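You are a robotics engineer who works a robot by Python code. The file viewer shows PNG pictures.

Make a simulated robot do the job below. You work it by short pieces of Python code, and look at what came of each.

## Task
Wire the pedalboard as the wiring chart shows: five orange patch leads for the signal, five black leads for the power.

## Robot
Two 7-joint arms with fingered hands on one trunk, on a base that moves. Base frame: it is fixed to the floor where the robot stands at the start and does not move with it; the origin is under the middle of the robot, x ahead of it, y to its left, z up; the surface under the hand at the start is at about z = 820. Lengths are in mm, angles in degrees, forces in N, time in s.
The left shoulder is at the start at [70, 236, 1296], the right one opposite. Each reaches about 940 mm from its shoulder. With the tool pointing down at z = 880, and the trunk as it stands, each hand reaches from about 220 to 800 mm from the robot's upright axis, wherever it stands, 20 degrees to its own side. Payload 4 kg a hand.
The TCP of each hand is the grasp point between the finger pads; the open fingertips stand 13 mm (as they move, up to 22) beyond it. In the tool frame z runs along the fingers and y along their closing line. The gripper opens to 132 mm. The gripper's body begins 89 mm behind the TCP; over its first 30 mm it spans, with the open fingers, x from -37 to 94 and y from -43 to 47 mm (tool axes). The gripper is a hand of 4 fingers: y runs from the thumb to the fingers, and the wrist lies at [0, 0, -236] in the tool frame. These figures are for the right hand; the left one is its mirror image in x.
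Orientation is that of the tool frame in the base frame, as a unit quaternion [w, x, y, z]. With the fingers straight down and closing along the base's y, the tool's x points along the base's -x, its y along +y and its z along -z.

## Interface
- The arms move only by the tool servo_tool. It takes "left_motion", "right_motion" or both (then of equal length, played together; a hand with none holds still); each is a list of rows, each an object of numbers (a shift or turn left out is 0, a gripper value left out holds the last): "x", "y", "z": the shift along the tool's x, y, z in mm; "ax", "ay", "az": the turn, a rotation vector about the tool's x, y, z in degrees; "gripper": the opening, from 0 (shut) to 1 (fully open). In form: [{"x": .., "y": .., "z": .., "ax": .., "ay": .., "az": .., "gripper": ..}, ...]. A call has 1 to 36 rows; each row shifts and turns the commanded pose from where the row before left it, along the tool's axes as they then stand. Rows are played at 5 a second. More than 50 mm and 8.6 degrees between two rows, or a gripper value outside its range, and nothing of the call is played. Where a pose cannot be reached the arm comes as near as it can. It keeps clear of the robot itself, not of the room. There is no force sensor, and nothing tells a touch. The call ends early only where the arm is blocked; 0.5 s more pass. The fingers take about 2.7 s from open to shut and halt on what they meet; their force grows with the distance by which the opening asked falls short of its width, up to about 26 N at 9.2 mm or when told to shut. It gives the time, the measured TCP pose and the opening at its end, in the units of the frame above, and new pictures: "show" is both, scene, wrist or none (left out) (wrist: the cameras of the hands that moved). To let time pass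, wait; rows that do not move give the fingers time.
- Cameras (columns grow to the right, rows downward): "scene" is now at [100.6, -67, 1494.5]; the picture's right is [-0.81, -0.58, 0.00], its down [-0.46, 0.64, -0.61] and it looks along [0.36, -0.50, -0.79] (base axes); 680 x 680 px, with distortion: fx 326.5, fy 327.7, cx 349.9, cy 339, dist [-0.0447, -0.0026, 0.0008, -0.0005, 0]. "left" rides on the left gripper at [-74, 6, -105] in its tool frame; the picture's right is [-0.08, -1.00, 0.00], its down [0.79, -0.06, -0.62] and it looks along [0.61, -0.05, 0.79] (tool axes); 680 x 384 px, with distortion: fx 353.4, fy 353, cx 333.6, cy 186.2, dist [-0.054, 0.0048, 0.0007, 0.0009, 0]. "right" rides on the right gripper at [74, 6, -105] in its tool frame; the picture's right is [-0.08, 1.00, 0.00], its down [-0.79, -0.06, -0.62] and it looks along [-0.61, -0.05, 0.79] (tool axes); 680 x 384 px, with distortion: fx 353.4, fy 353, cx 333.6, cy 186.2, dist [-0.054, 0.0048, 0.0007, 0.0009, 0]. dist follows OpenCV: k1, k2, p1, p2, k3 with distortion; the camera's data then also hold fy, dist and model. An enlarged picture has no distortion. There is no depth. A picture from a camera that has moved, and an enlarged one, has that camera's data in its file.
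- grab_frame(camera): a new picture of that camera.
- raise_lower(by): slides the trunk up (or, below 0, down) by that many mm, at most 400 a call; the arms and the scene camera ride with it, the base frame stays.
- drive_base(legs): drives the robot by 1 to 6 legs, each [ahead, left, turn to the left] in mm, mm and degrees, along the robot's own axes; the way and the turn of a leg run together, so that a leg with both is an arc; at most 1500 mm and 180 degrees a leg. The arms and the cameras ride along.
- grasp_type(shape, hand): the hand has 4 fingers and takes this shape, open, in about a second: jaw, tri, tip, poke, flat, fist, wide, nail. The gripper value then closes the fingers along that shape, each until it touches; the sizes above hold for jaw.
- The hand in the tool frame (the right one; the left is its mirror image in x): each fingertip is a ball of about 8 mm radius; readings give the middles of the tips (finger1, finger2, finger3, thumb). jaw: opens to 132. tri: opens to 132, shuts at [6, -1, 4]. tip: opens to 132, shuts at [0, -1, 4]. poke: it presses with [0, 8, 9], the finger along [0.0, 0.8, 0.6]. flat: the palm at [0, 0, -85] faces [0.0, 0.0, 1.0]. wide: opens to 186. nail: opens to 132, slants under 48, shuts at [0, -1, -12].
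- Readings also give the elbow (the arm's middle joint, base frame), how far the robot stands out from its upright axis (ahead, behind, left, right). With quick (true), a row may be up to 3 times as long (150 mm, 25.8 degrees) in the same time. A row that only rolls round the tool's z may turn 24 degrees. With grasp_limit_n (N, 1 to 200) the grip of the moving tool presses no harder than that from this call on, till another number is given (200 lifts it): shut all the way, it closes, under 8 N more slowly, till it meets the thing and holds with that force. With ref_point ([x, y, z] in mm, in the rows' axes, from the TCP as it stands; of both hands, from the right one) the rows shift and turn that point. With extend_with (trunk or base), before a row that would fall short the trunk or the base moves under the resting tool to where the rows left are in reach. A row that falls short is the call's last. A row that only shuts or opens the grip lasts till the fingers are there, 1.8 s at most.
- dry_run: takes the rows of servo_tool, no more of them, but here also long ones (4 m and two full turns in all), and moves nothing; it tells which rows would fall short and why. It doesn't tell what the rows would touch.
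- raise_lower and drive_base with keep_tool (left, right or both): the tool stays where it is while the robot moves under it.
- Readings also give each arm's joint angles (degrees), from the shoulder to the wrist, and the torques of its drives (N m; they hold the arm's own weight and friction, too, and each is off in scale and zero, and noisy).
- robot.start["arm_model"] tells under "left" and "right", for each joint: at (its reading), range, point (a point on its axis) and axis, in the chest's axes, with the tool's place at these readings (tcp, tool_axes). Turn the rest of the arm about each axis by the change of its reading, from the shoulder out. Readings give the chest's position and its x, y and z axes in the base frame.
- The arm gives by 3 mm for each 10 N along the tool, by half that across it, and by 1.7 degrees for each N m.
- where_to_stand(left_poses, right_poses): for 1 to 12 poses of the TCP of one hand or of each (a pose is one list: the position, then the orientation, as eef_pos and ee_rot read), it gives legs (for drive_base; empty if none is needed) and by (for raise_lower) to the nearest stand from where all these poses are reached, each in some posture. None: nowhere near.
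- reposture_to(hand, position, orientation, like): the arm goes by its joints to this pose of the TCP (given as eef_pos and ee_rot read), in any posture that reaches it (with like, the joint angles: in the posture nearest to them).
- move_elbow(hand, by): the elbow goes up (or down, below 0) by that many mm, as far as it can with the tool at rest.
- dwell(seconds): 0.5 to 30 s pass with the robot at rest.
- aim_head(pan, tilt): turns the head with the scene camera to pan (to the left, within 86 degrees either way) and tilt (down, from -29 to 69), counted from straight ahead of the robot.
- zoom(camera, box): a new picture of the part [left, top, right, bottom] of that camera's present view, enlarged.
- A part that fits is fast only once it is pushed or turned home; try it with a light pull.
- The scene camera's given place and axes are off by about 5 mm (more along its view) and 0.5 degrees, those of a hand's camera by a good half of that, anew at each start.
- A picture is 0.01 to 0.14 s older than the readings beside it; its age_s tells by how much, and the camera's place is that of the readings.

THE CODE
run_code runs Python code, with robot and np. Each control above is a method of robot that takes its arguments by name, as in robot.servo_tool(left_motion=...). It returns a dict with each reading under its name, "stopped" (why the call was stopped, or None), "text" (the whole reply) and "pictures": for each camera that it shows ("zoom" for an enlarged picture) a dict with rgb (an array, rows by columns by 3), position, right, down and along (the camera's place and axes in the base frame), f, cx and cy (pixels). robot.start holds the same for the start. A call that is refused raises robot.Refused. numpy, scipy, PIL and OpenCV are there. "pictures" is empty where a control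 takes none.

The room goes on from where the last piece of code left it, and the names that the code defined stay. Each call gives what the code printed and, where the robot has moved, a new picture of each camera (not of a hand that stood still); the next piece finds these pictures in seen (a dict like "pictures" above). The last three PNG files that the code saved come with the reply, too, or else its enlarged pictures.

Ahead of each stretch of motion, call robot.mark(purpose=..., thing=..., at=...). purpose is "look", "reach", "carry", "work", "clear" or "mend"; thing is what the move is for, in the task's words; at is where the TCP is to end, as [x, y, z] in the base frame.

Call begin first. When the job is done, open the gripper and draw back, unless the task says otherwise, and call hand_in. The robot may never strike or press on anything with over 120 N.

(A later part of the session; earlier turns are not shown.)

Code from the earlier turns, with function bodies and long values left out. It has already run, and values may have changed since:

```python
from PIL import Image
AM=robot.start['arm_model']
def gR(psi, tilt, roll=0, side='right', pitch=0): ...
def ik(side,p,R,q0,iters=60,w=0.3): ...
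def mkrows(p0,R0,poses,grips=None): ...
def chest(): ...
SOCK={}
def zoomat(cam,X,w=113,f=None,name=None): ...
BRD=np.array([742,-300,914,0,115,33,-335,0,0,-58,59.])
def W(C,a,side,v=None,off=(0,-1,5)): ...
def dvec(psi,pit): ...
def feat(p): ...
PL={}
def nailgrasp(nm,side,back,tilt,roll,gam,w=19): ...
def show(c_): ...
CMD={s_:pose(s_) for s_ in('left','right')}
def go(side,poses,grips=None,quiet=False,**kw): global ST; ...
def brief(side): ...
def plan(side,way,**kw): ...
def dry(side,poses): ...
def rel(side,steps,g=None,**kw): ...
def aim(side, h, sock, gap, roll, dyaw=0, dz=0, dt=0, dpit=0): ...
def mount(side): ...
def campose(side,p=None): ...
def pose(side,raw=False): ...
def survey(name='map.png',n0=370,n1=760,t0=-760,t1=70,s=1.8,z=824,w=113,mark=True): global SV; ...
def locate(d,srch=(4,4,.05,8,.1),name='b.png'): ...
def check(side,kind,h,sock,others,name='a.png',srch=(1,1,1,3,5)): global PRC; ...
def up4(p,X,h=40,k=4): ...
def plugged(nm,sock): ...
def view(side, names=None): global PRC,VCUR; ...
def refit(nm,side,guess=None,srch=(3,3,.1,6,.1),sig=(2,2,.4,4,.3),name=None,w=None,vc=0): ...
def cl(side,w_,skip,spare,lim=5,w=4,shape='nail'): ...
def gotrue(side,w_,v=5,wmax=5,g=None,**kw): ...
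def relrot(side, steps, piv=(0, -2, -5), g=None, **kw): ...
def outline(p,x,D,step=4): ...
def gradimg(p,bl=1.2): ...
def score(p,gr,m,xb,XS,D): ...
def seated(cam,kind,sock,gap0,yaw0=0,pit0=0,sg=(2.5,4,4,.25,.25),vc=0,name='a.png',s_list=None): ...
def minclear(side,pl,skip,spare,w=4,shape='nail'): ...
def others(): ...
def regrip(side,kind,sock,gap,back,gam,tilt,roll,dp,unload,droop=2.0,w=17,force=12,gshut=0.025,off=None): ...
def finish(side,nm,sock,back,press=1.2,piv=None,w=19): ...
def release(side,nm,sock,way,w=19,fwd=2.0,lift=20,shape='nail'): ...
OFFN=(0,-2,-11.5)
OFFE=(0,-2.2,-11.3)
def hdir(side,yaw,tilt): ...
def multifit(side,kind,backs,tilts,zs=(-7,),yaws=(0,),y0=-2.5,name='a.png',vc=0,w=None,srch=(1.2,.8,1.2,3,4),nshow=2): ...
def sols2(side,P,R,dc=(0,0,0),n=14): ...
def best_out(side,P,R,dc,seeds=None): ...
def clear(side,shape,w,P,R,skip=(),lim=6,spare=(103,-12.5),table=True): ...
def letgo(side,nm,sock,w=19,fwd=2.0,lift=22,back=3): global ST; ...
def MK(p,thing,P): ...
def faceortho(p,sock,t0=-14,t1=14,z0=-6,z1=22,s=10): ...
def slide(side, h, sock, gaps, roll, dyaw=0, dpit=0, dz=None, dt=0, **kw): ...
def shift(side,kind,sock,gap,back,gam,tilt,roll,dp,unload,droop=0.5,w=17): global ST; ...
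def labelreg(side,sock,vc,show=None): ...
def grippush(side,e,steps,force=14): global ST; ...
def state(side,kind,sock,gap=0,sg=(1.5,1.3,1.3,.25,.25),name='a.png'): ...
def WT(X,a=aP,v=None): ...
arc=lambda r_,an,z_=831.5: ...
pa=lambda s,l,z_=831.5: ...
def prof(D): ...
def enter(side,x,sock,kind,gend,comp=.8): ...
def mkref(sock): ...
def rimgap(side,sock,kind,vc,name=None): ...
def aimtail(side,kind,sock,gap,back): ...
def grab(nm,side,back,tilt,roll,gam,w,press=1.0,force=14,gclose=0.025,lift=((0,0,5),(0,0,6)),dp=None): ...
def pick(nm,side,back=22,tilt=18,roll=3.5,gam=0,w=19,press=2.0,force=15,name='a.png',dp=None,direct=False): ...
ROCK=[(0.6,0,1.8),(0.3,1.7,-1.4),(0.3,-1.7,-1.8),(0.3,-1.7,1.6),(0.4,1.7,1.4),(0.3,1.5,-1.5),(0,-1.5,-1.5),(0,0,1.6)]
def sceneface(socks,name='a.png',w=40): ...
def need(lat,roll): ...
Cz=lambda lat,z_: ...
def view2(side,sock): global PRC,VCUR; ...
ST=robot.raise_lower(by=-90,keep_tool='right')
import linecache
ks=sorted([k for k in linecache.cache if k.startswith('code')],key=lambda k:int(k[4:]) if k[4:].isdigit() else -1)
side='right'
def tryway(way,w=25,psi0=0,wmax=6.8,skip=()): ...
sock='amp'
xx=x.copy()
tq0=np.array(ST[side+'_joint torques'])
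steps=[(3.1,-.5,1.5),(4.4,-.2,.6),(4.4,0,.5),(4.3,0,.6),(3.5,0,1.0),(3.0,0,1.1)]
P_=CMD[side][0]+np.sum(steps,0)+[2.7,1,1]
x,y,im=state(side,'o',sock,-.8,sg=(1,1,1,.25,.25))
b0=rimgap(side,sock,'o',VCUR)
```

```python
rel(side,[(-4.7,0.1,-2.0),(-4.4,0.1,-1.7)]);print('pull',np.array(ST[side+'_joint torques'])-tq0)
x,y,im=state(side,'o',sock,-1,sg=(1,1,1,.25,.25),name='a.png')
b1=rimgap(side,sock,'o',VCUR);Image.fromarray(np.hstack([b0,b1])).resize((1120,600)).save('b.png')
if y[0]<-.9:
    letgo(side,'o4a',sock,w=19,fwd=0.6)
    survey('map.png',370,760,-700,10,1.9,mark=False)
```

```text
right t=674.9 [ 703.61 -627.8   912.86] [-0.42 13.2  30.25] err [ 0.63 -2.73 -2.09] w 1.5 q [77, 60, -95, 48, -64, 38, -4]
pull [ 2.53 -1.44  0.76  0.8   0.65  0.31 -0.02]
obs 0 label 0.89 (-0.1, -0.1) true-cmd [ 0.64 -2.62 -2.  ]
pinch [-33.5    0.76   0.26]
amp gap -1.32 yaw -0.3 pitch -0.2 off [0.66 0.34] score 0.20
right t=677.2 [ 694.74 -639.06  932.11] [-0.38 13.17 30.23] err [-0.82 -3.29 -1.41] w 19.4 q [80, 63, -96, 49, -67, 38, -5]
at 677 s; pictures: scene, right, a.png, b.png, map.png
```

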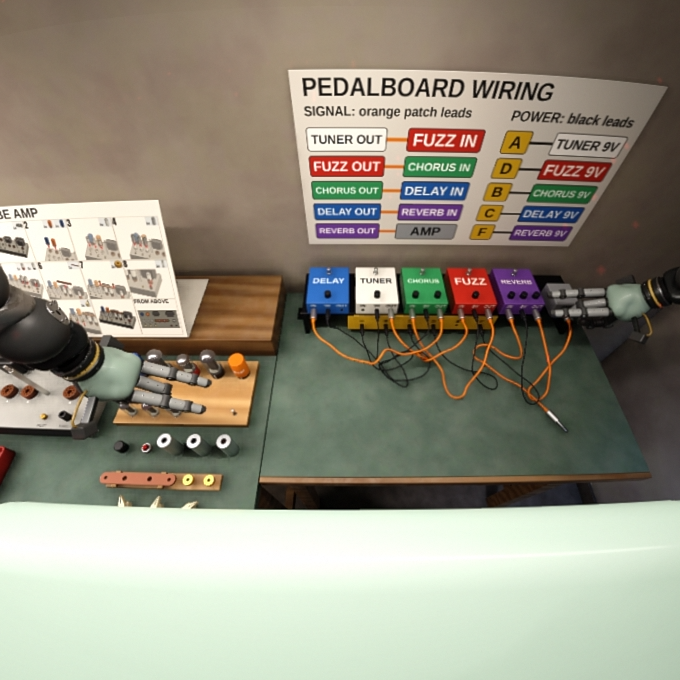

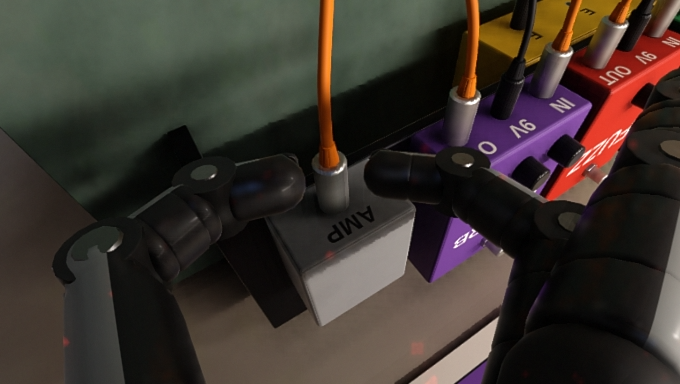

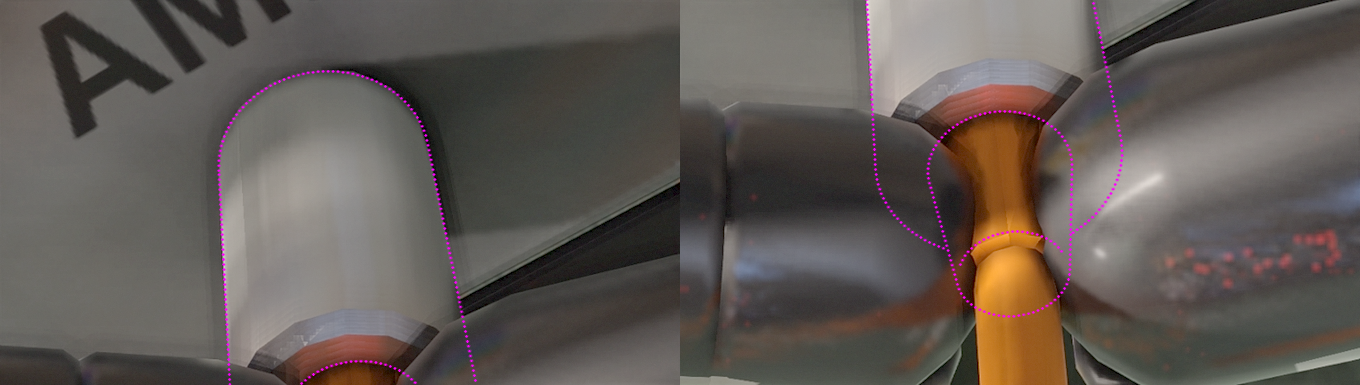

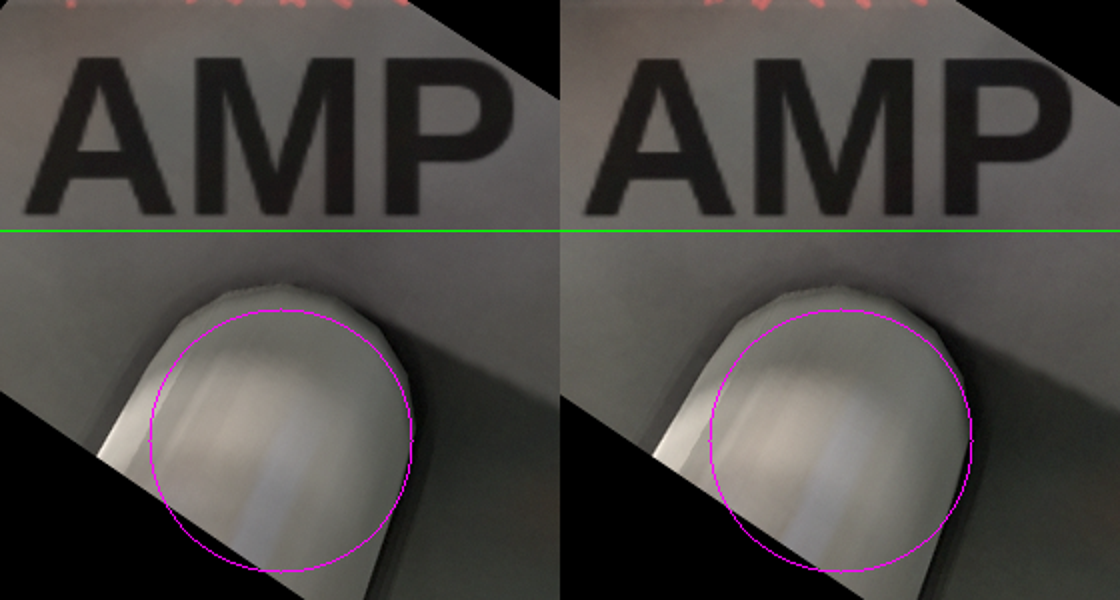

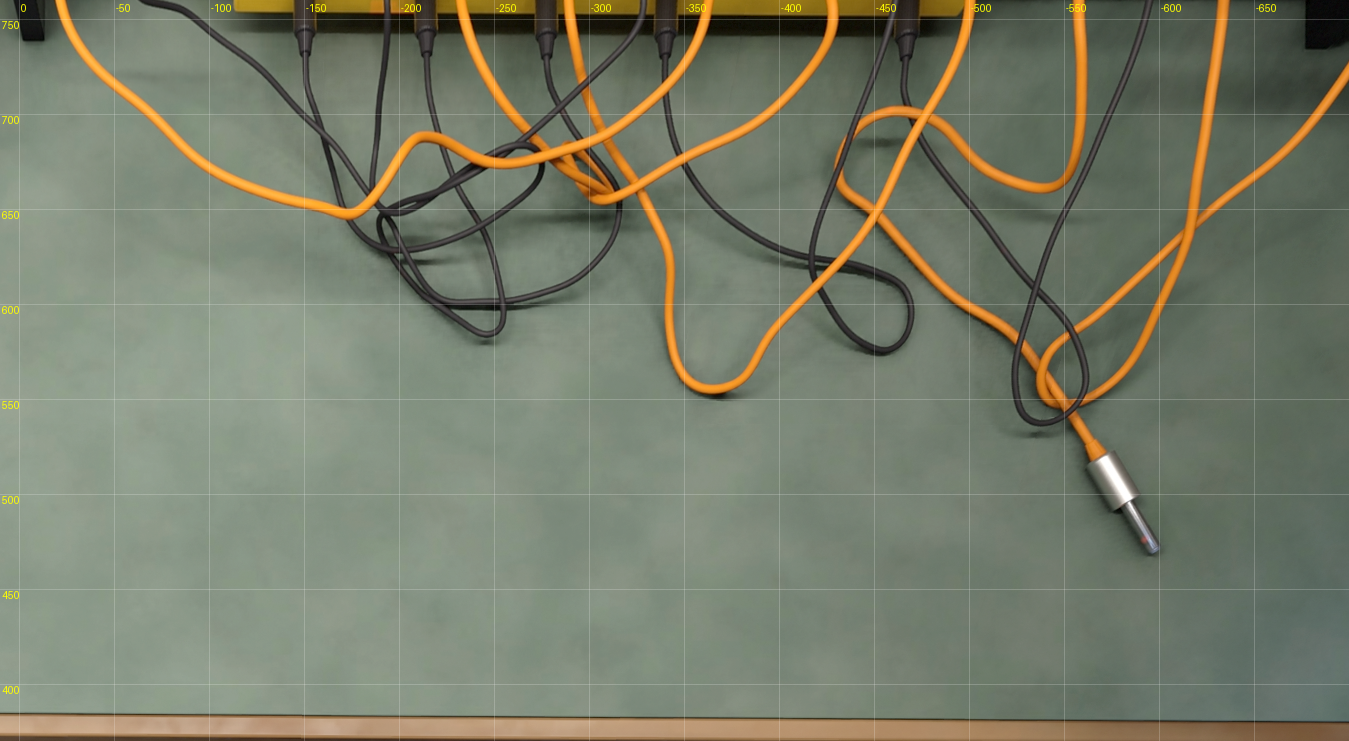

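```python
a1=zoomat('scene',np.array([560,-555,828.]),50);Image.fromarray(a1['rgb']).save('a.png')
sceneface(['delay_in','delay_9v','tuner_9v','tuner_out','chorus_in','chorus_9v','chorus_out','fuzz_in','fuzz_9v','fuzz_out','reverb_in','reverb_9v','reverb_out','amp'],'b.png')
print(AM['right']['range'])
```

```text
[[-66.0, 170.0], [-23.0, 147.0], [-147.0, 147.0], [2.0, 144.0], [-84.0, 84.0], [-115.0, 115.0], [-172.0, 172.0]]
at 677 s; pictures: a.png, b.png
```

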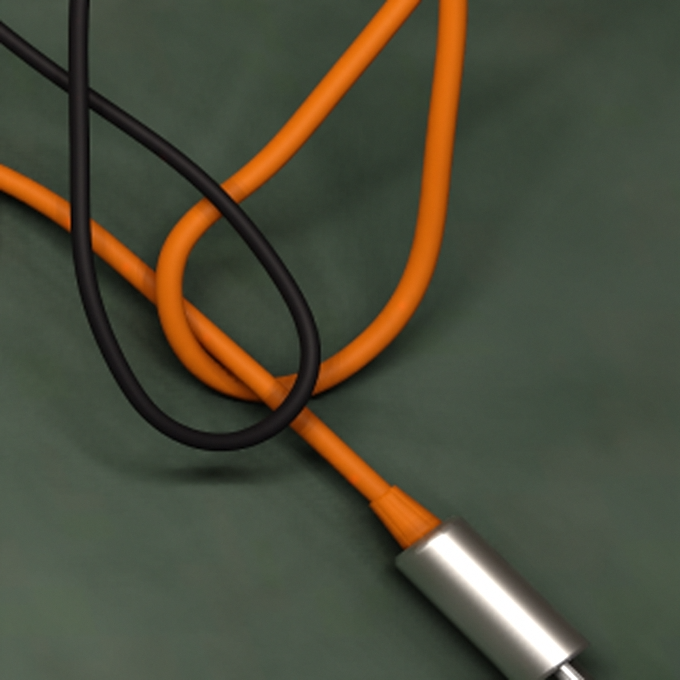

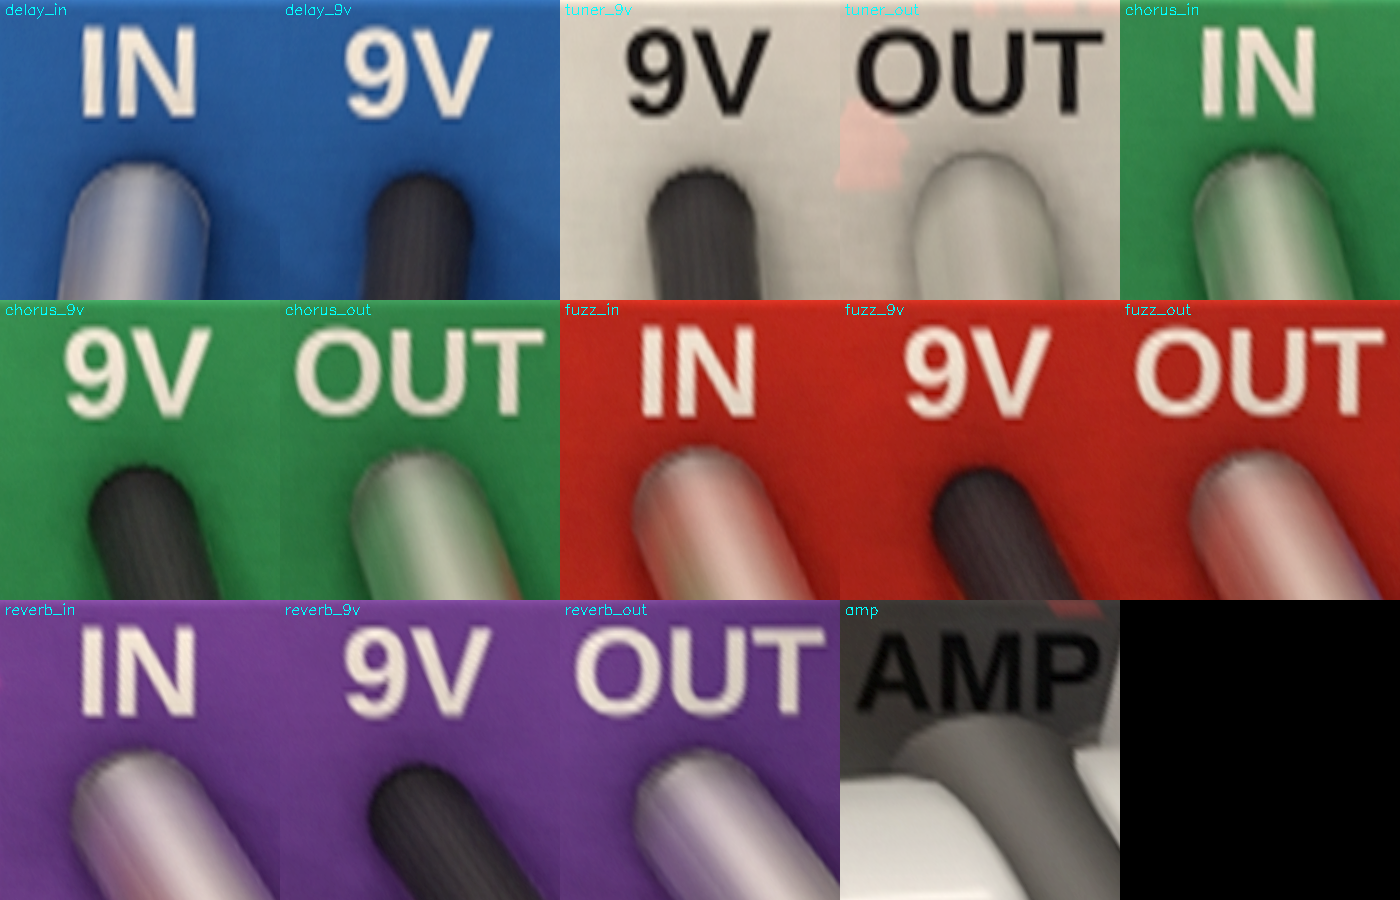

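```python
sock='delay_9v';a=(BRD[3],12,34);Cg=SOCK[sock]-27.5*dvec(BRD[3],0);dp=np.array([0,-1.5,-1.]);Rg=gR(*a,side)
print(cl(side,W(Cg,a,side,None,OFFE),('k1a',),(103,-12.5),lim=10,w=17),cl(side,W(Cg+[1,0,0],a,side,None,OFFE),('k1a',),(82,2),lim=10,w=2))
way=[([676,-600,972],0,13,31,30),([664,-350,990],0,13,32,48),W(Cg-dp-50*Rg[:,2]+[-20,-15,0],a,side,40,OFFE),W(Cg-dp-22*Rg[:,2]+[-3,0,0],a,side,16,OFFE),W(Cg-dp-3*Rg[:,2],a,side,8,OFFE)]
pl=plan(side,way,psi0=0,wmax=6.8);print(len(pl),minclear(side,pl,(),(103,-12.5),w=18));d=dry(side,pl);print(d);print(best_out(side,*pl[-1],(0,0,0)))
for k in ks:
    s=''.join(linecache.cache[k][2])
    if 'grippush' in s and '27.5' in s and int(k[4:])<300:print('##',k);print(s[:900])
```

```text
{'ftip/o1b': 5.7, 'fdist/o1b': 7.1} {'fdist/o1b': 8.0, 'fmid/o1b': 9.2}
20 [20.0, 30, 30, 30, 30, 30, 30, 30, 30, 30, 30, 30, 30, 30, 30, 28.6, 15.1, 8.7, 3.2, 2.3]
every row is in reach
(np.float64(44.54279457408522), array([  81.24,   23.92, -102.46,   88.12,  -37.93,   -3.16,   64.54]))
at 677 s; pictures: scene
```

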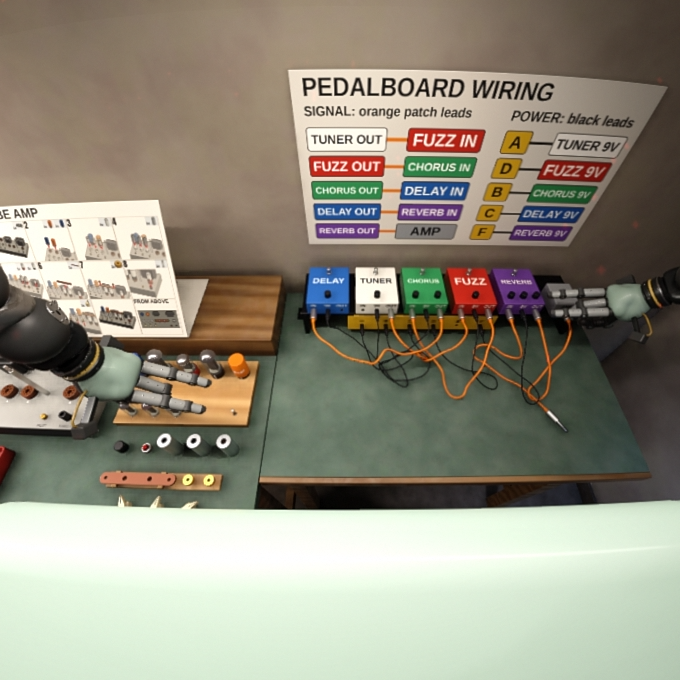

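```python
way[-1]=W(Cg-dp-9*Rg[:,2]+[-.8,0,0],a,side,8,OFFE)
pl=plan(side,way,psi0=0,wmax=6.8);print(len(pl),minclear(side,pl,(),(103,-12.5),w=18))
MK('mend','black plug in DELAY 9V, not quite home',W(Cg,a,side,None,OFFE)[0]);go(side,pl)
x,y,e=aimtail(side,'k',sock,0,27.5)
b0=rimgap(side,sock,'k',VCUR);Image.fromarray(np.hstack([b0,rimgap(side,'delay_in','o',VCUR)])).resize((1120,600)).save('b.png')
```

```text
20 [19.7, 30, 30, 30, 30, 30, 30, 30, 30, 30, 30, 30, 30, 30, 30, 30, 24.4, 13.4, 7.5, 5.5]
right t=682.4 [711.98 -62.8  921.05] [-0.25 12.41 34.04] err [ 1.74 -1.65 -0.41] w 19.4 q [70, 26, -86, 88, -49, -10, 56]
obs 1 label 0.97 (-0.1, -0.3) true-cmd [ 1.99 -1.66  0.06]
delay_9v gap -0.59 yaw -0.6 pitch 2.5 off [ 0.13 -0.09] score 0.46
pinch [-28.27  -4.9    8.34] tail - pinch [ 1.4   5.48 -9.63] in tool [ 1.04 -0.84 11.09]
at 682 s; pictures: scene, right, a.png, b.png
```

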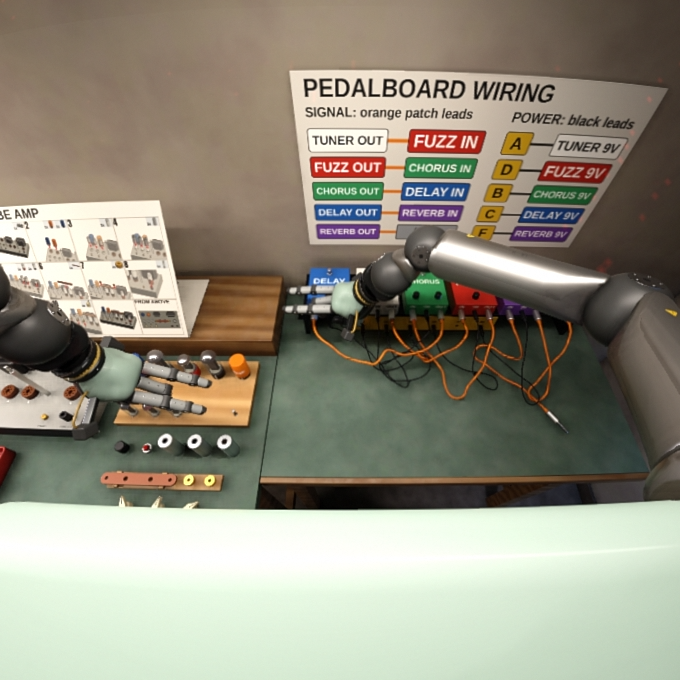

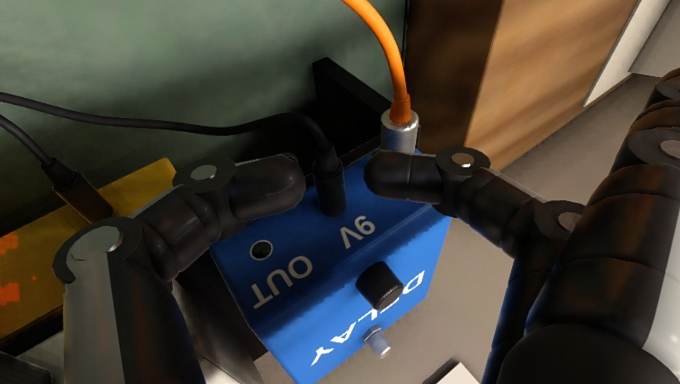

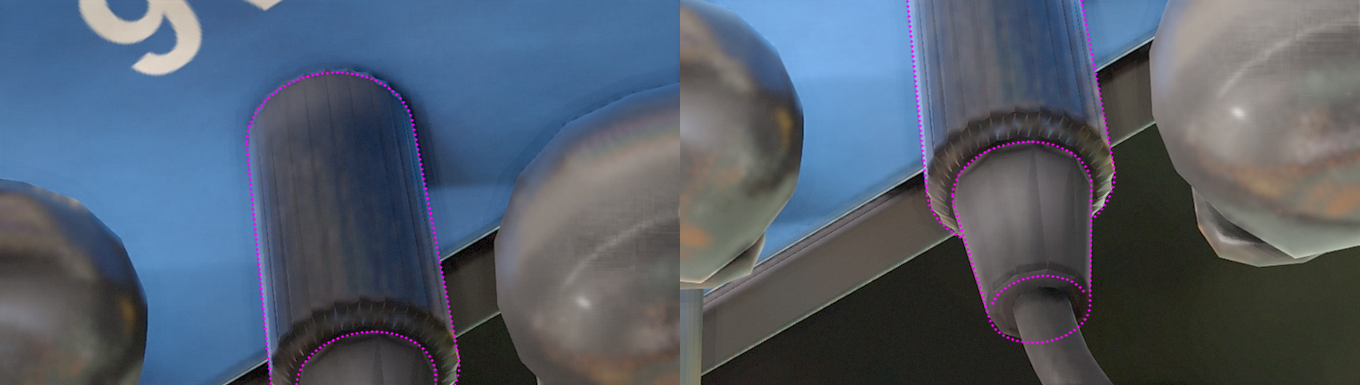

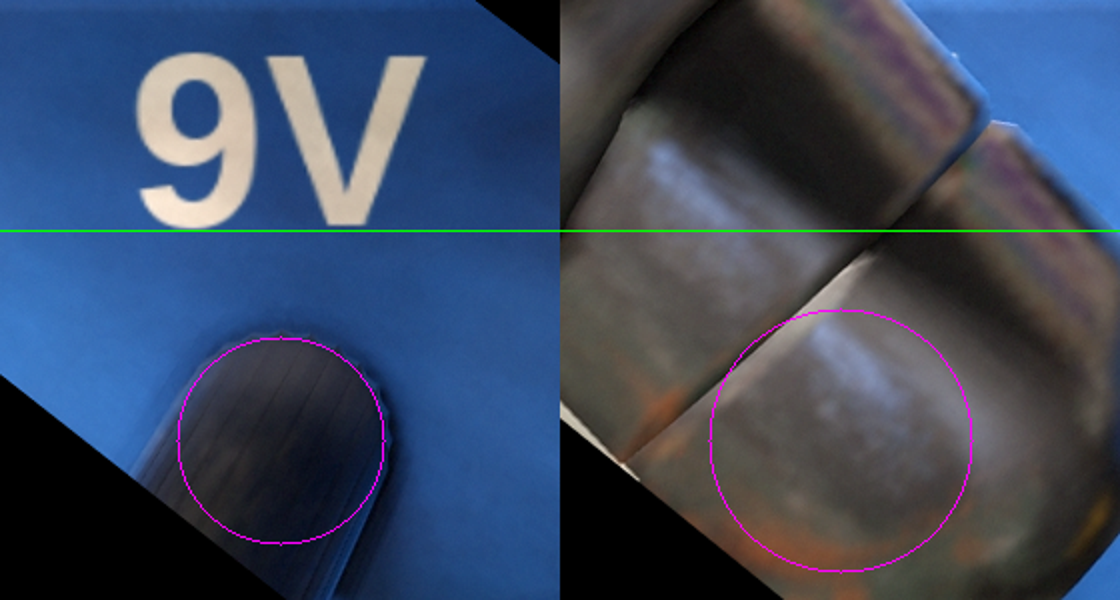

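```python
def grippush2(side,e,steps,force=13,w=17):
    global ST
    P,R=CMD[side];e=np.array(e,float);P1=P+e;ps=[];p=P1
    for s_ in steps:p=p+np.array(s_,float);ps.append((p,R))
    rows=mkrows(P,R,[(P+.45*e,R),(P+.85*e,R),(P1,R)],[w/132,(w-3.5)/132,10/132])+[dict(gripper=0.0)]+mkrows(P1,R,ps)
    ST=robot.servo_tool(**{side+'_motion':rows},grasp_limit_n=force);CMD[side]=ps[-1]
    if ST['stopped']:print('!!',ST['stopped']);raise RuntimeError
    brief(side);print('push',np.array(ST[side+'_joint torques'])-tq0)
tq0=np.array(ST[side+'_joint torques'])
MK('work','black plug in DELAY 9V (press home)',CMD[side][0]+[6,4.5,-6])
grippush2(side,(0.2,4.9,-8.7),[(1.3,-.3,1.1),(2.0,0,.5),(1.8,0,.6),(1.3,0,.5)],force=13)
x,y,im=state(side,'k',sock,-.8,sg=(1,2,2,.25,.25));b1=rimgap(side,sock,'k',VCUR);Image.fromarray(np.hstack([b0,b1])).resize((1120,600)).save('b.png')
```

```text
right t=685.4 [711.19 -58.94 914.74] [-0.14 12.24 33.96] err [-5.65 -2.39 -0.72] w 3.1 q [70, 25, -86, 86, -48, -10, 55]
push [ 5.93  1.73  3.36 -3.89  2.08 -1.7   0.03]
obs 1 label 0.97 (0.3, -0.2) true-cmd [-5.35 -2.94 -0.37]
pinch [-28.96  -1.59   1.92]
delay_9v gap -0.94 yaw 0.9 pitch -2.0 off [0.07 0.11] score 0.18
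at 685 s; pictures: scene, right, a.png, b.png
```

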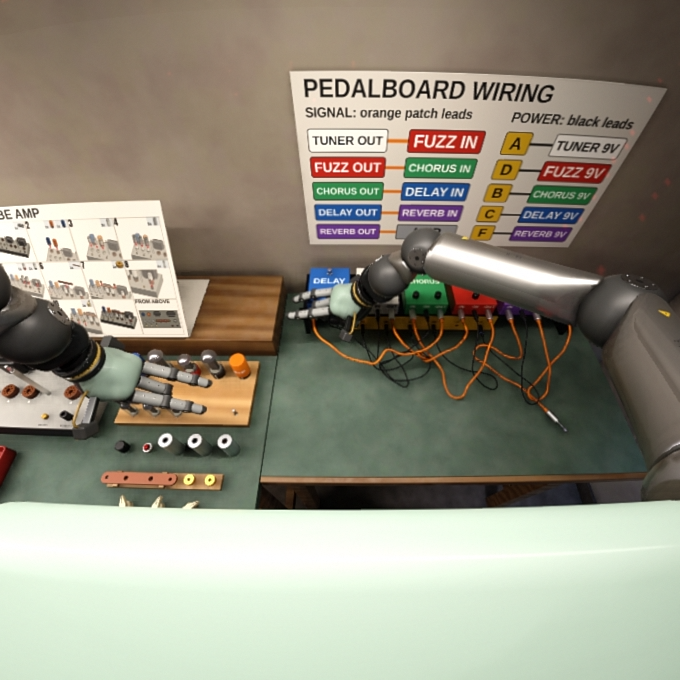

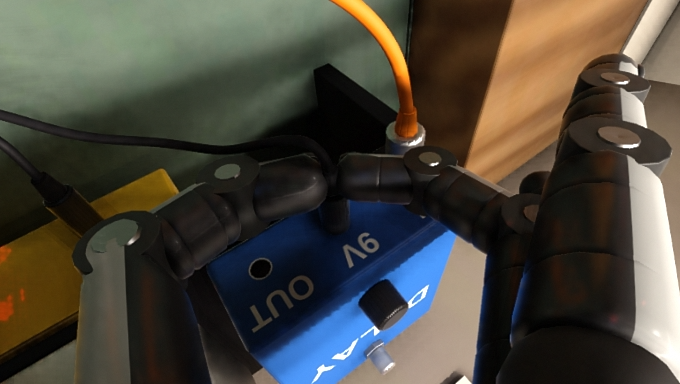

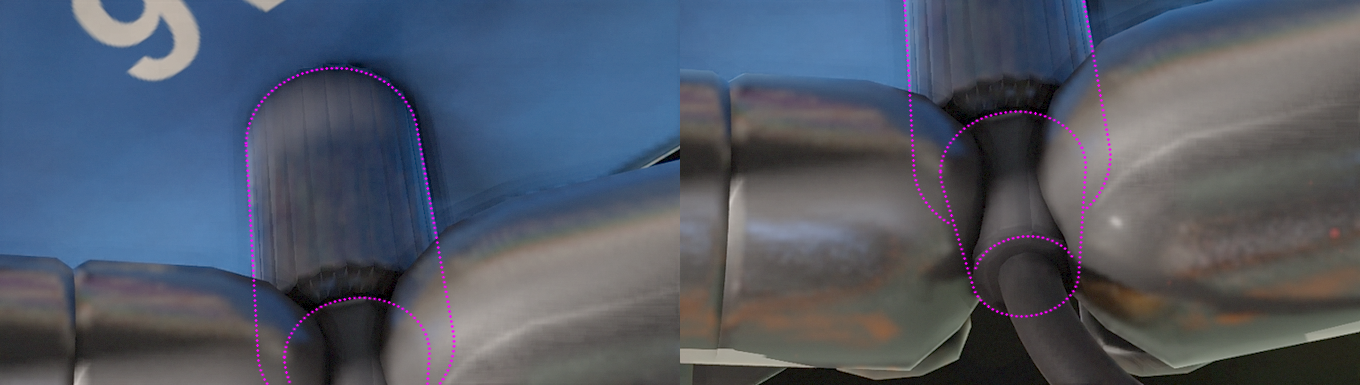

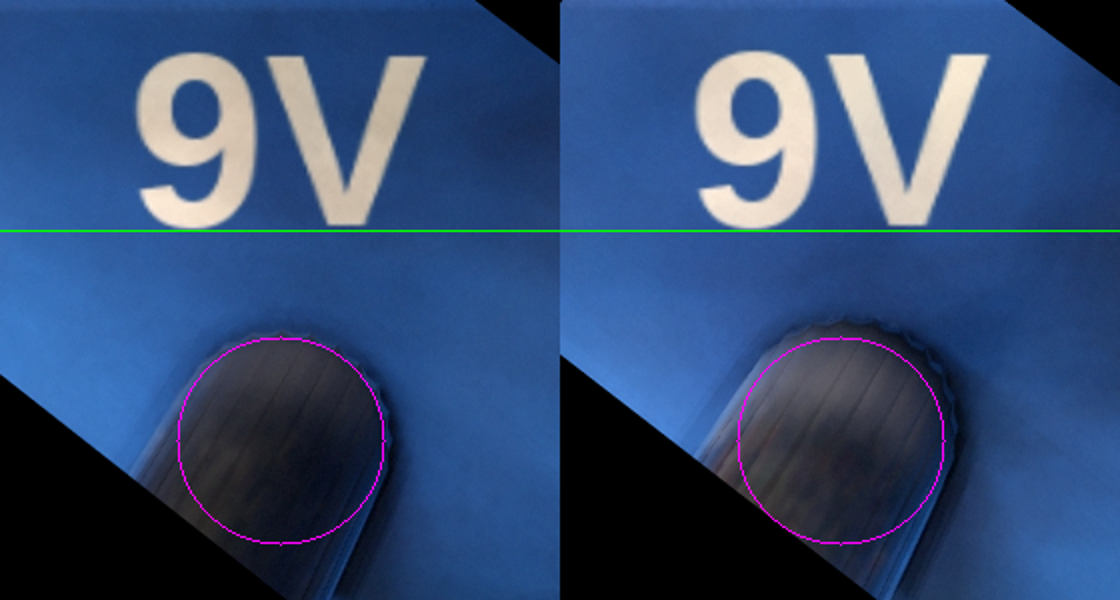

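```python
rel(side,[(.5,1.0,-1.3),(.5,.6,-.9)]);print('push',np.array(ST[side+'_joint torques'])-tq0)
x,y,im=state(side,'k',sock,-.9,sg=(1,2,2,.25,.25));b2=rimgap(side,sock,'k',VCUR)
Image.fromarray(np.hstack([b0,b1,b2])).resize((1680,600)).save('b.png')
```

```text
right t=686.1 [712.78 -57.11 912.4 ] [-0.26 12.22 33.93] err [-5.06 -2.16 -0.86] w 3.3 q [70, 24, -86, 86, -48, -10, 55]
push [ 5.75  1.26  3.45 -4.45  2.6  -1.86 -0.03]
obs 1 label 0.97 (0.0, -0.3) true-cmd [-4.92 -2.75 -0.63]
pinch [-27.54   0.21  -0.54]
delay_9v gap -1.30 yaw 1.4 pitch -3.8 off [ 0.24 -0.13] score 0.17
at 686 s; pictures: scene, a.png, b.png
```

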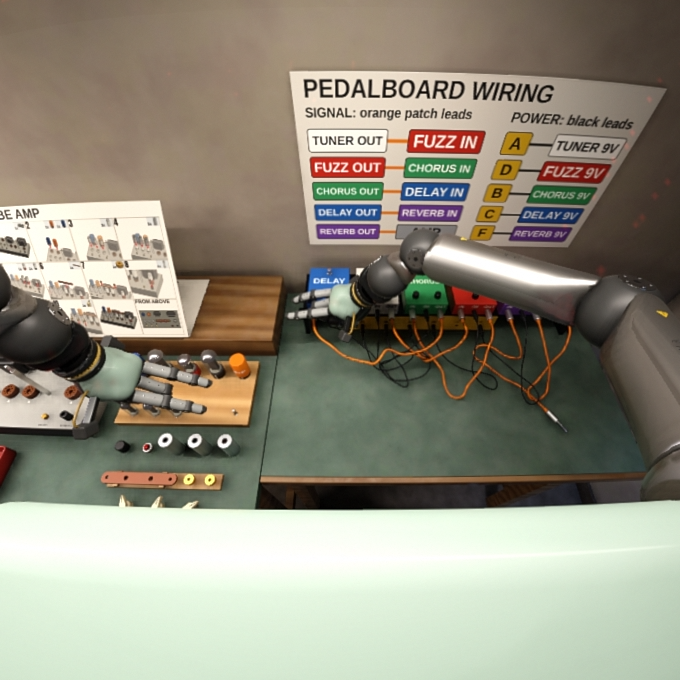

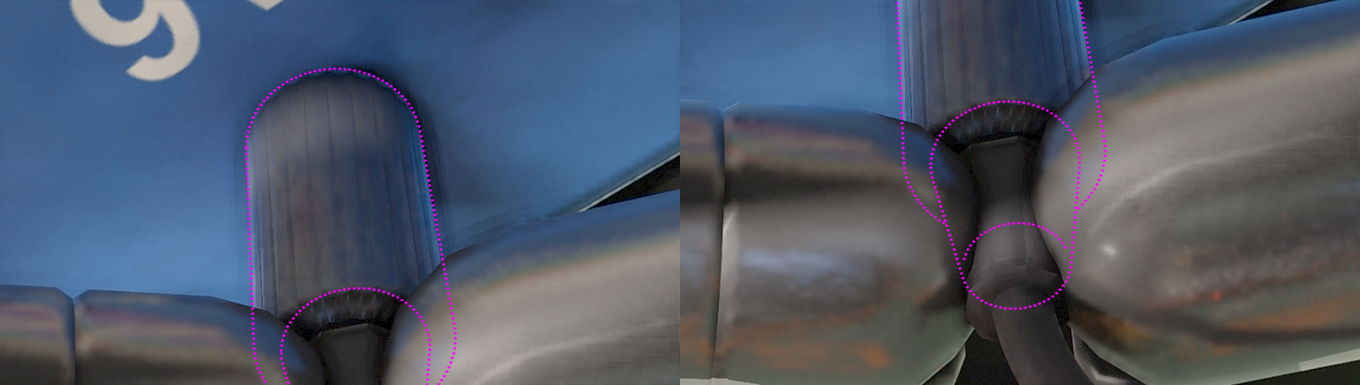

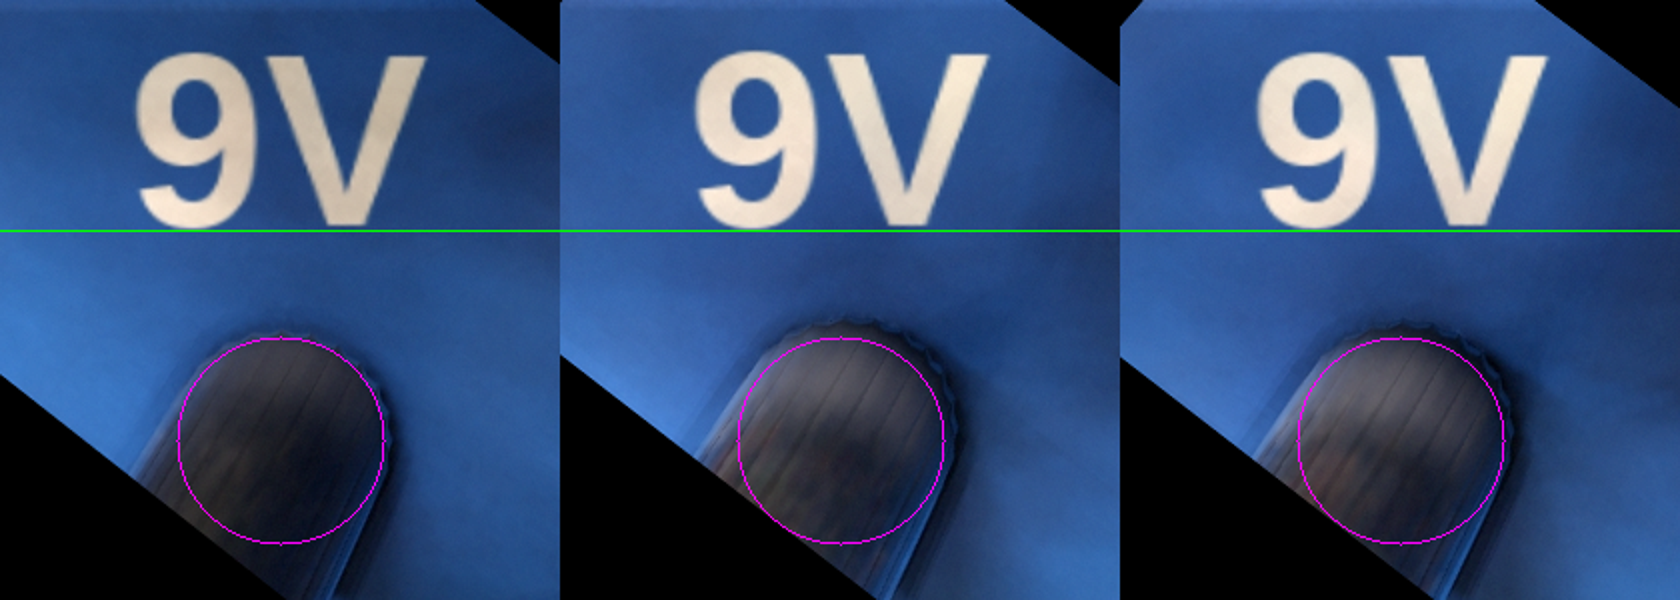

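```python
rel(side,[(-3,-.2,-.1),(-2.4,-.2,-.1)],quiet=True)
letgo(side,'k1a',sock,w=19,fwd=-0.5,lift=22,back=2)
dp=view2(side,sock);x,y,im=seated(side,'k',sock,-.9,0,0.5,sg=(1.2,1.5,1.5,.25,.25),vc=VCUR,s_list=(-6,-24))
b3=rimgap(side,sock,'k',VCUR);Image.fromarray(np.hstack([b0,b2,b3])).resize((1680,600)).save('b.png')
locate({'o5a':(494,-580,-150)},name='c.png')
```

```text
right t=689.0 [704.9  -70.06 932.08] [-0.4  12.38 34.01] err [-0.39 -2.71  1.18] w 18.9 q [71, 28, -86, 91, -49, -10, 58]
obs 1 label 0.97 (0.2, -0.2) true-cmd [-0.32 -2.78  1.23]
delay_9v gap -0.18 yaw -0.9 pitch -0.2 off [ 0.19 -0.08] score 0.46
o5a [ 494.62 -581.1   827.02 -148.57   -0.05] (116, 0.5) 0.72
at 689 s; pictures: scene, right, a.png, b.png, c.png
```

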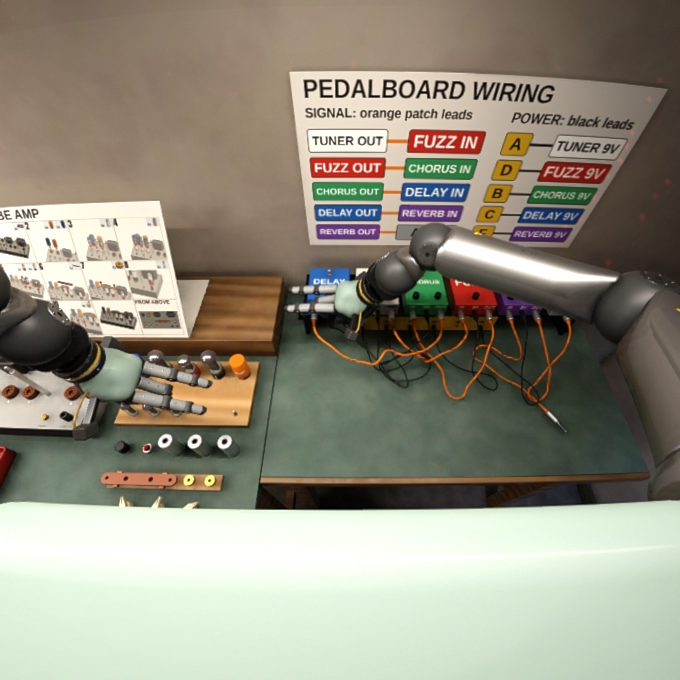

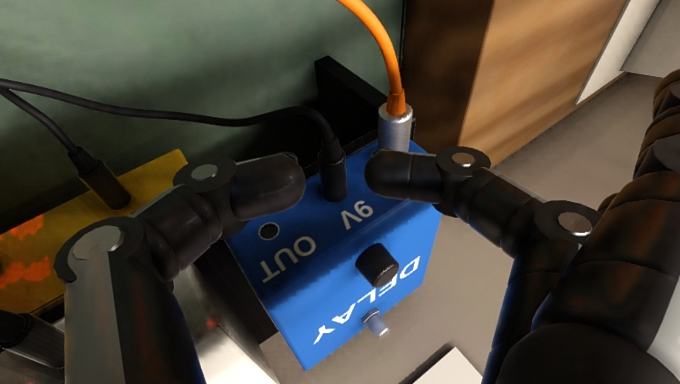

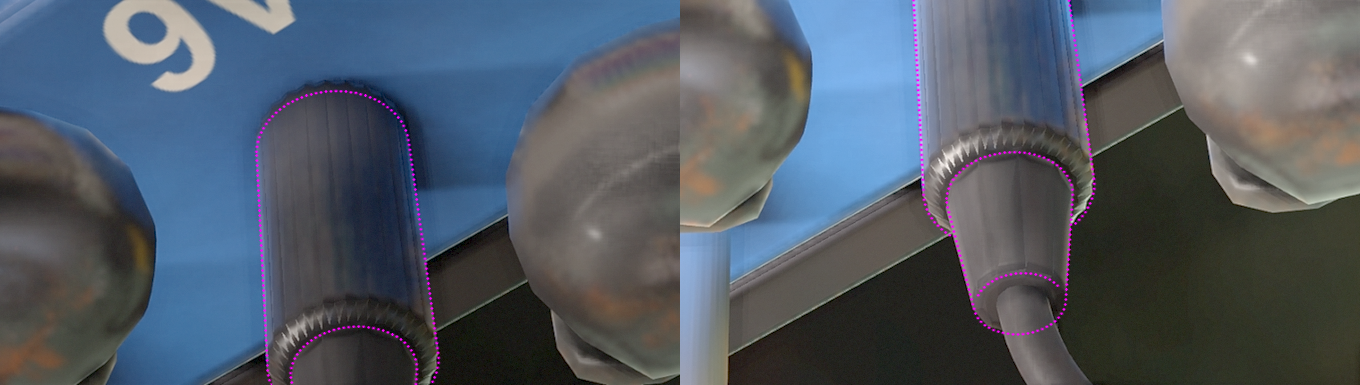

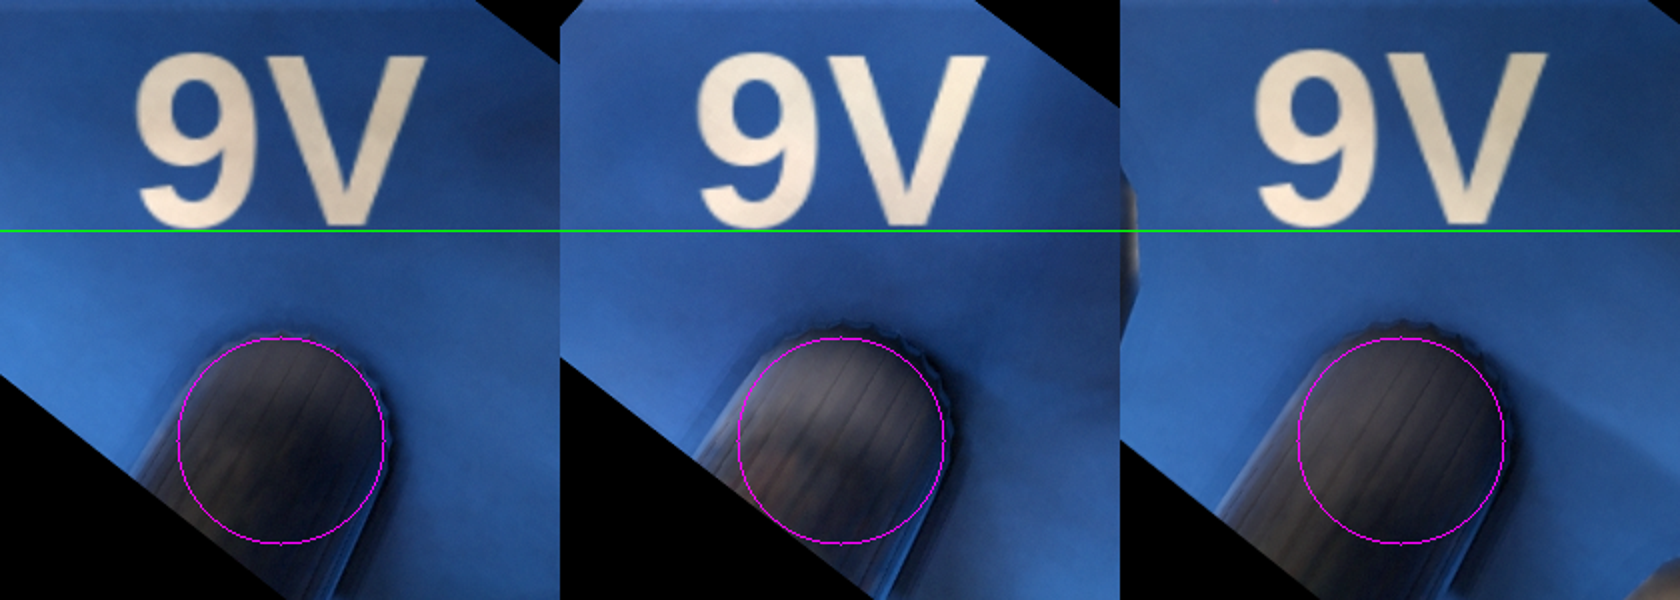

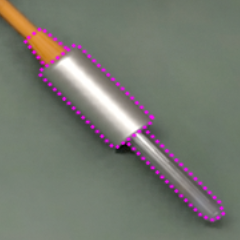

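```python
PL['o5a'][3]%=360
def longdry(side,poses):
    return robot.dry_run(**{side+'_motion':mkrows(*CMD[side],poses)})['text'].split('\n')[0]
def reachway(gam,tilt=17,roll=4.5):
    C,a,P,R=nailgrasp('o5a',side,17,tilt,roll,gam,25)
    way=[([672,-95,962],8,13,30,22),([590,-300,990],70,15,16,45),([520,-500,930],150,17,7,40),W(C+[3,6,50],(a[0]-6,a[1],a[2]),side,22,OFFN),W(C+[0,0,30],a,side,12,OFFN)]
    return C,a,P,R,way
for gam in (-10,-16,-22,-28):
    C,a,P,R,way=reachway(gam);pl=plan(side,way,psi0=0,wmax=7.6);pl2=pl+plan(side,[W(C,a,side,12,OFFN)],start=pl[-1],psi0=a[0])
    print(gam,len(pl),round(a[0]),longdry(side,pl2[:36]) if len(pl2)<=36 else longdry(side,pl2[::-2][::-1]),show(clear(side,'nail',25,P,R,lim=8)))
    c,Rc=chest();q,e=ik(side,Rc.T@(P-c),Rc.T@R,np.array([50,50,-80,100,-60,-20,-160.]));print(np.round(q),e)
```

```text
-10 31 201 every row is in reach {'ftip/mat': 4.2, 'ttip/o5a': 5.0, 'rear/mat': 5.4, 'ftip/o5a': 7.2}
[  72.   62. -102.   92.  -80.  -11. -170.] 0.3382739456087532
-16 30 195 every row is in reach {'ftip/mat': 4.2, 'ttip/o5a': 4.5, 'rear/mat': 5.4, 'ftip/o5a': 6.7}
[  72.   62. -101.   90.  -80.   -9. -165.] 0.34878799945011896
-22 29 189 every row is in reach {'ttip/o5a': 3.7, 'ftip/mat': 4.2, 'rear/mat': 5.4, 'ftip/o5a': 6.0}
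[  72.   62. -101.   89.  -80.   -7. -161.] 0.3647933494414906
-28 29 183 every row is in reach {'ttip/o5a': 2.8, 'ftip/mat': 4.2, 'ftip/o5a': 5.1, 'rear/mat': 5.4}
[  71.   62. -100.   88.  -80.   -5. -157.] 0.39255257558597495
at 689 s; pictures: scene
```

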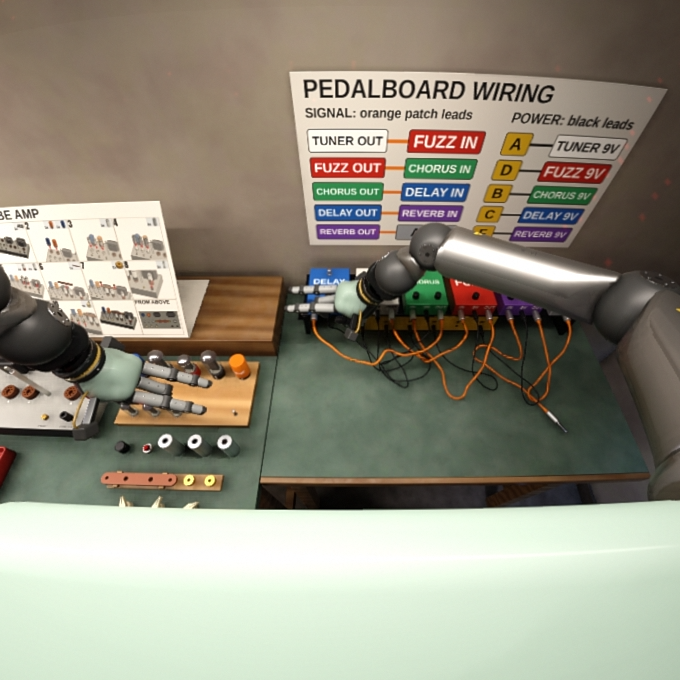

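```python
for tl in (-5,0,5,10,15):
  for roll in (20,23,26,29):
    d_=hdir(side,2,tl);h_=(np.array([0,-2,-6.])+16*d_,d_);w2=aim(side,h_,'delay_out',10,roll);b=best_out(side,w2[0],gR(*w2[1:4],side),(0,0,0));print(tl,roll,np.round(w2[1:],1),'%.1f'%b[0],cl(side,w2,('o5a',),(92,-5),lim=8,w=7))
for roll in (22,25,28,31):
  for tl in (12,18):
    a=(BRD[3],tl,roll);print('tail',roll,tl,cl(side,W(SOCK['delay_out']-[33,0,0],a,side,None,OFFE),('o5a',),(82,2),lim=8,w=2),cl(side,W(SOCK['delay_out']-[33,0,0],a,side,None,OFFE),('o5a',),(103,-12.5),lim=8,w=19))
```

```text
-5 20 [-2.5 -5.7 20. ] 25.3 {'front/pedals': -1.1}
-5 23 [-2.5 -5.8 23. ] 27.7 {'front/pedals': 2.1, 'tprox/k2b': 7.4, 'tmid/k2b': 7.9}
-5 26 [-2.6 -6.  26. ] 30.0 {'tprox/k2b': 4.8, 'tmid/k2b': 5.3, 'front/pedals': 6.2}
-5 29 [-2.6 -6.1 29. ] 32.4 {'tprox/k2b': 2.7, 'tmid/k2b': 3.2}
0 20 [-2.5 -0.7 20. ] 27.6 {'front/pedals': -0.0}
0 23 [-2.5 -0.8 23. ] 30.0 {'front/pedals': 3.7}
0 26 [-2.6 -1.  26. ] 32.5 {'tprox/k2b': 5.6, 'tmid/k2b': 6.1, 'front/pedals': 8.0}
0 29 [-2.6 -1.1 29. ] 35.0 {'tprox/k2b': 3.6, 'tmid/k2b': 4.1}
5 20 [-2.5  4.3 20. ] 29.8 {'front/pedals': 1.4}
5 23 [-2.5  4.2 23. ] 32.4 {'front/pedals': 5.4}
5 26 [-2.6  4.  26. ] 34.9 {'tprox/k2b': 7.0, 'tmid/k2b': 7.5}
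5 29 [-2.6  3.9 29. ] 37.5 {'tprox/k2b': 5.0, 'tmid/k2b': 5.5}
10 20 [-2.5  9.3 20. ] 31.9 {'front/pedals': 3.0}
10 23 [-2.5  9.2 23. ] 34.6 {'front/pedals': 7.2}
10 26 [-2.6  9.  26. ] 37.4 {'tprox/k2b': 7.4, 'tmid/k2b': 7.9}
10 29 [-2.6  8.9 29. ] 40.1 {'tprox/k2b': 5.3, 'tmid/k2b': 5.8}
15 20 [-2.5 14.3 20. ] 33.9 {'front/pedals': 4.7}
15 23 [-2.5 14.2 23. ] 36.9 {}
15 26 [-2.6 14.  26. ] 39.8 {}
15 29 [-2.6 13.9 29. ] 42.9 {'tprox/k2b': 6.3, 'tmid/k2b': 6.8}
tail 22 12 {'front/pedals': -0.1, 'fmid/k1a': 6.4, 'fdist/k1a': 6.9} {'fdist/k1a': 4.6, 'ftip/k1a': 5.8, 'tprox/k2b': 7.4, 'tmid/k2b': 7.9}
tail 22 18 {'front/pedals': -0.4, 'fmid/k1a': 6.3, 'fdist/k1a': 6.9} {'fdist/k1a': 4.5, 'ftip/k1a': 5.8}
tail 25 12 {'front/pedals': 0.9, 'fmid/k1a': 8.0} {'tprox/k2b': 5.9, 'fdist/k1a': 6.1, 'tmid/k2b': 6.4, 'ftip/k1a': 6.6}
tail 25 18 {'front/pedals': 1.7, 'fmid/k1a': 7.9} {'fdist/k1a': 6.0, 'ftip/k1a': 6.6, 'tprox/k2b': 7.8}
tail 28 12 {'front/pedals': 3.4} {'tprox/k2b': 5.0, 'tmid/k2b': 5.5, 'ftip/k1a': 7.3, 'fdist/k1a': 7.6}
tail 28 18 {'front/pedals': 4.8} {'tprox/k2b': 7.2, 'ftip/k1a': 7.3, 'fdist/k1a': 7.5, 'tmid/k2b': 7.7}
tail 31 12 {'front/pedals': 6.6} {'tprox/k2b': 4.9, 'tmid/k2b': 5.4}
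tail 31 18 {} {'tprox/k2b': 7.3, 'tmid/k2b': 7.8}
at 689 s; pictures: none, as the robot has not moved
```

```python
C,a,P,R,way=reachway(-15);pl=plan(side,way,psi0=0,wmax=7.6);print(len(pl),minclear(side,pl,(),(103,-12.5),w=22))
d=longdry(side,pl+plan(side,[W(C,a,side,12,OFFN)],start=pl[-1],psi0=a[0]));print(d)
if 'every row' in d:
    MK('reach','free plug of the orange lead from REVERB IN',P);go(side,pl,[None]*4+[25/132]*(len(pl)-4))
    x1,im=refit('o5a',side,name='a.png')
```

```text
30 [23.4, 30, 30, 30, 30, 30, 30, 30, 30, 30, 30, 30, 30, 30, 30, 30, 30, 30, 30, 30, 30, 30, 30, 30, 30, 30, 30, 30, 27.5, 22.3]
every row is in reach
right t=696.2 [ 507.03 -576.5   849.93] [-163.67   16.9     4.38] err [ 0.31 -0.57  0.04] w 22.7 q [101, 58, -138, 98, -68, 3, -158]
o5a [ 492.43 -580.83  827.8   211.16    0.7 ] moved [-2.19  0.28  0.78 -0.27  0.75] (247, 0.49) 0.76
at 696 s; pictures: scene, right, a.png
```

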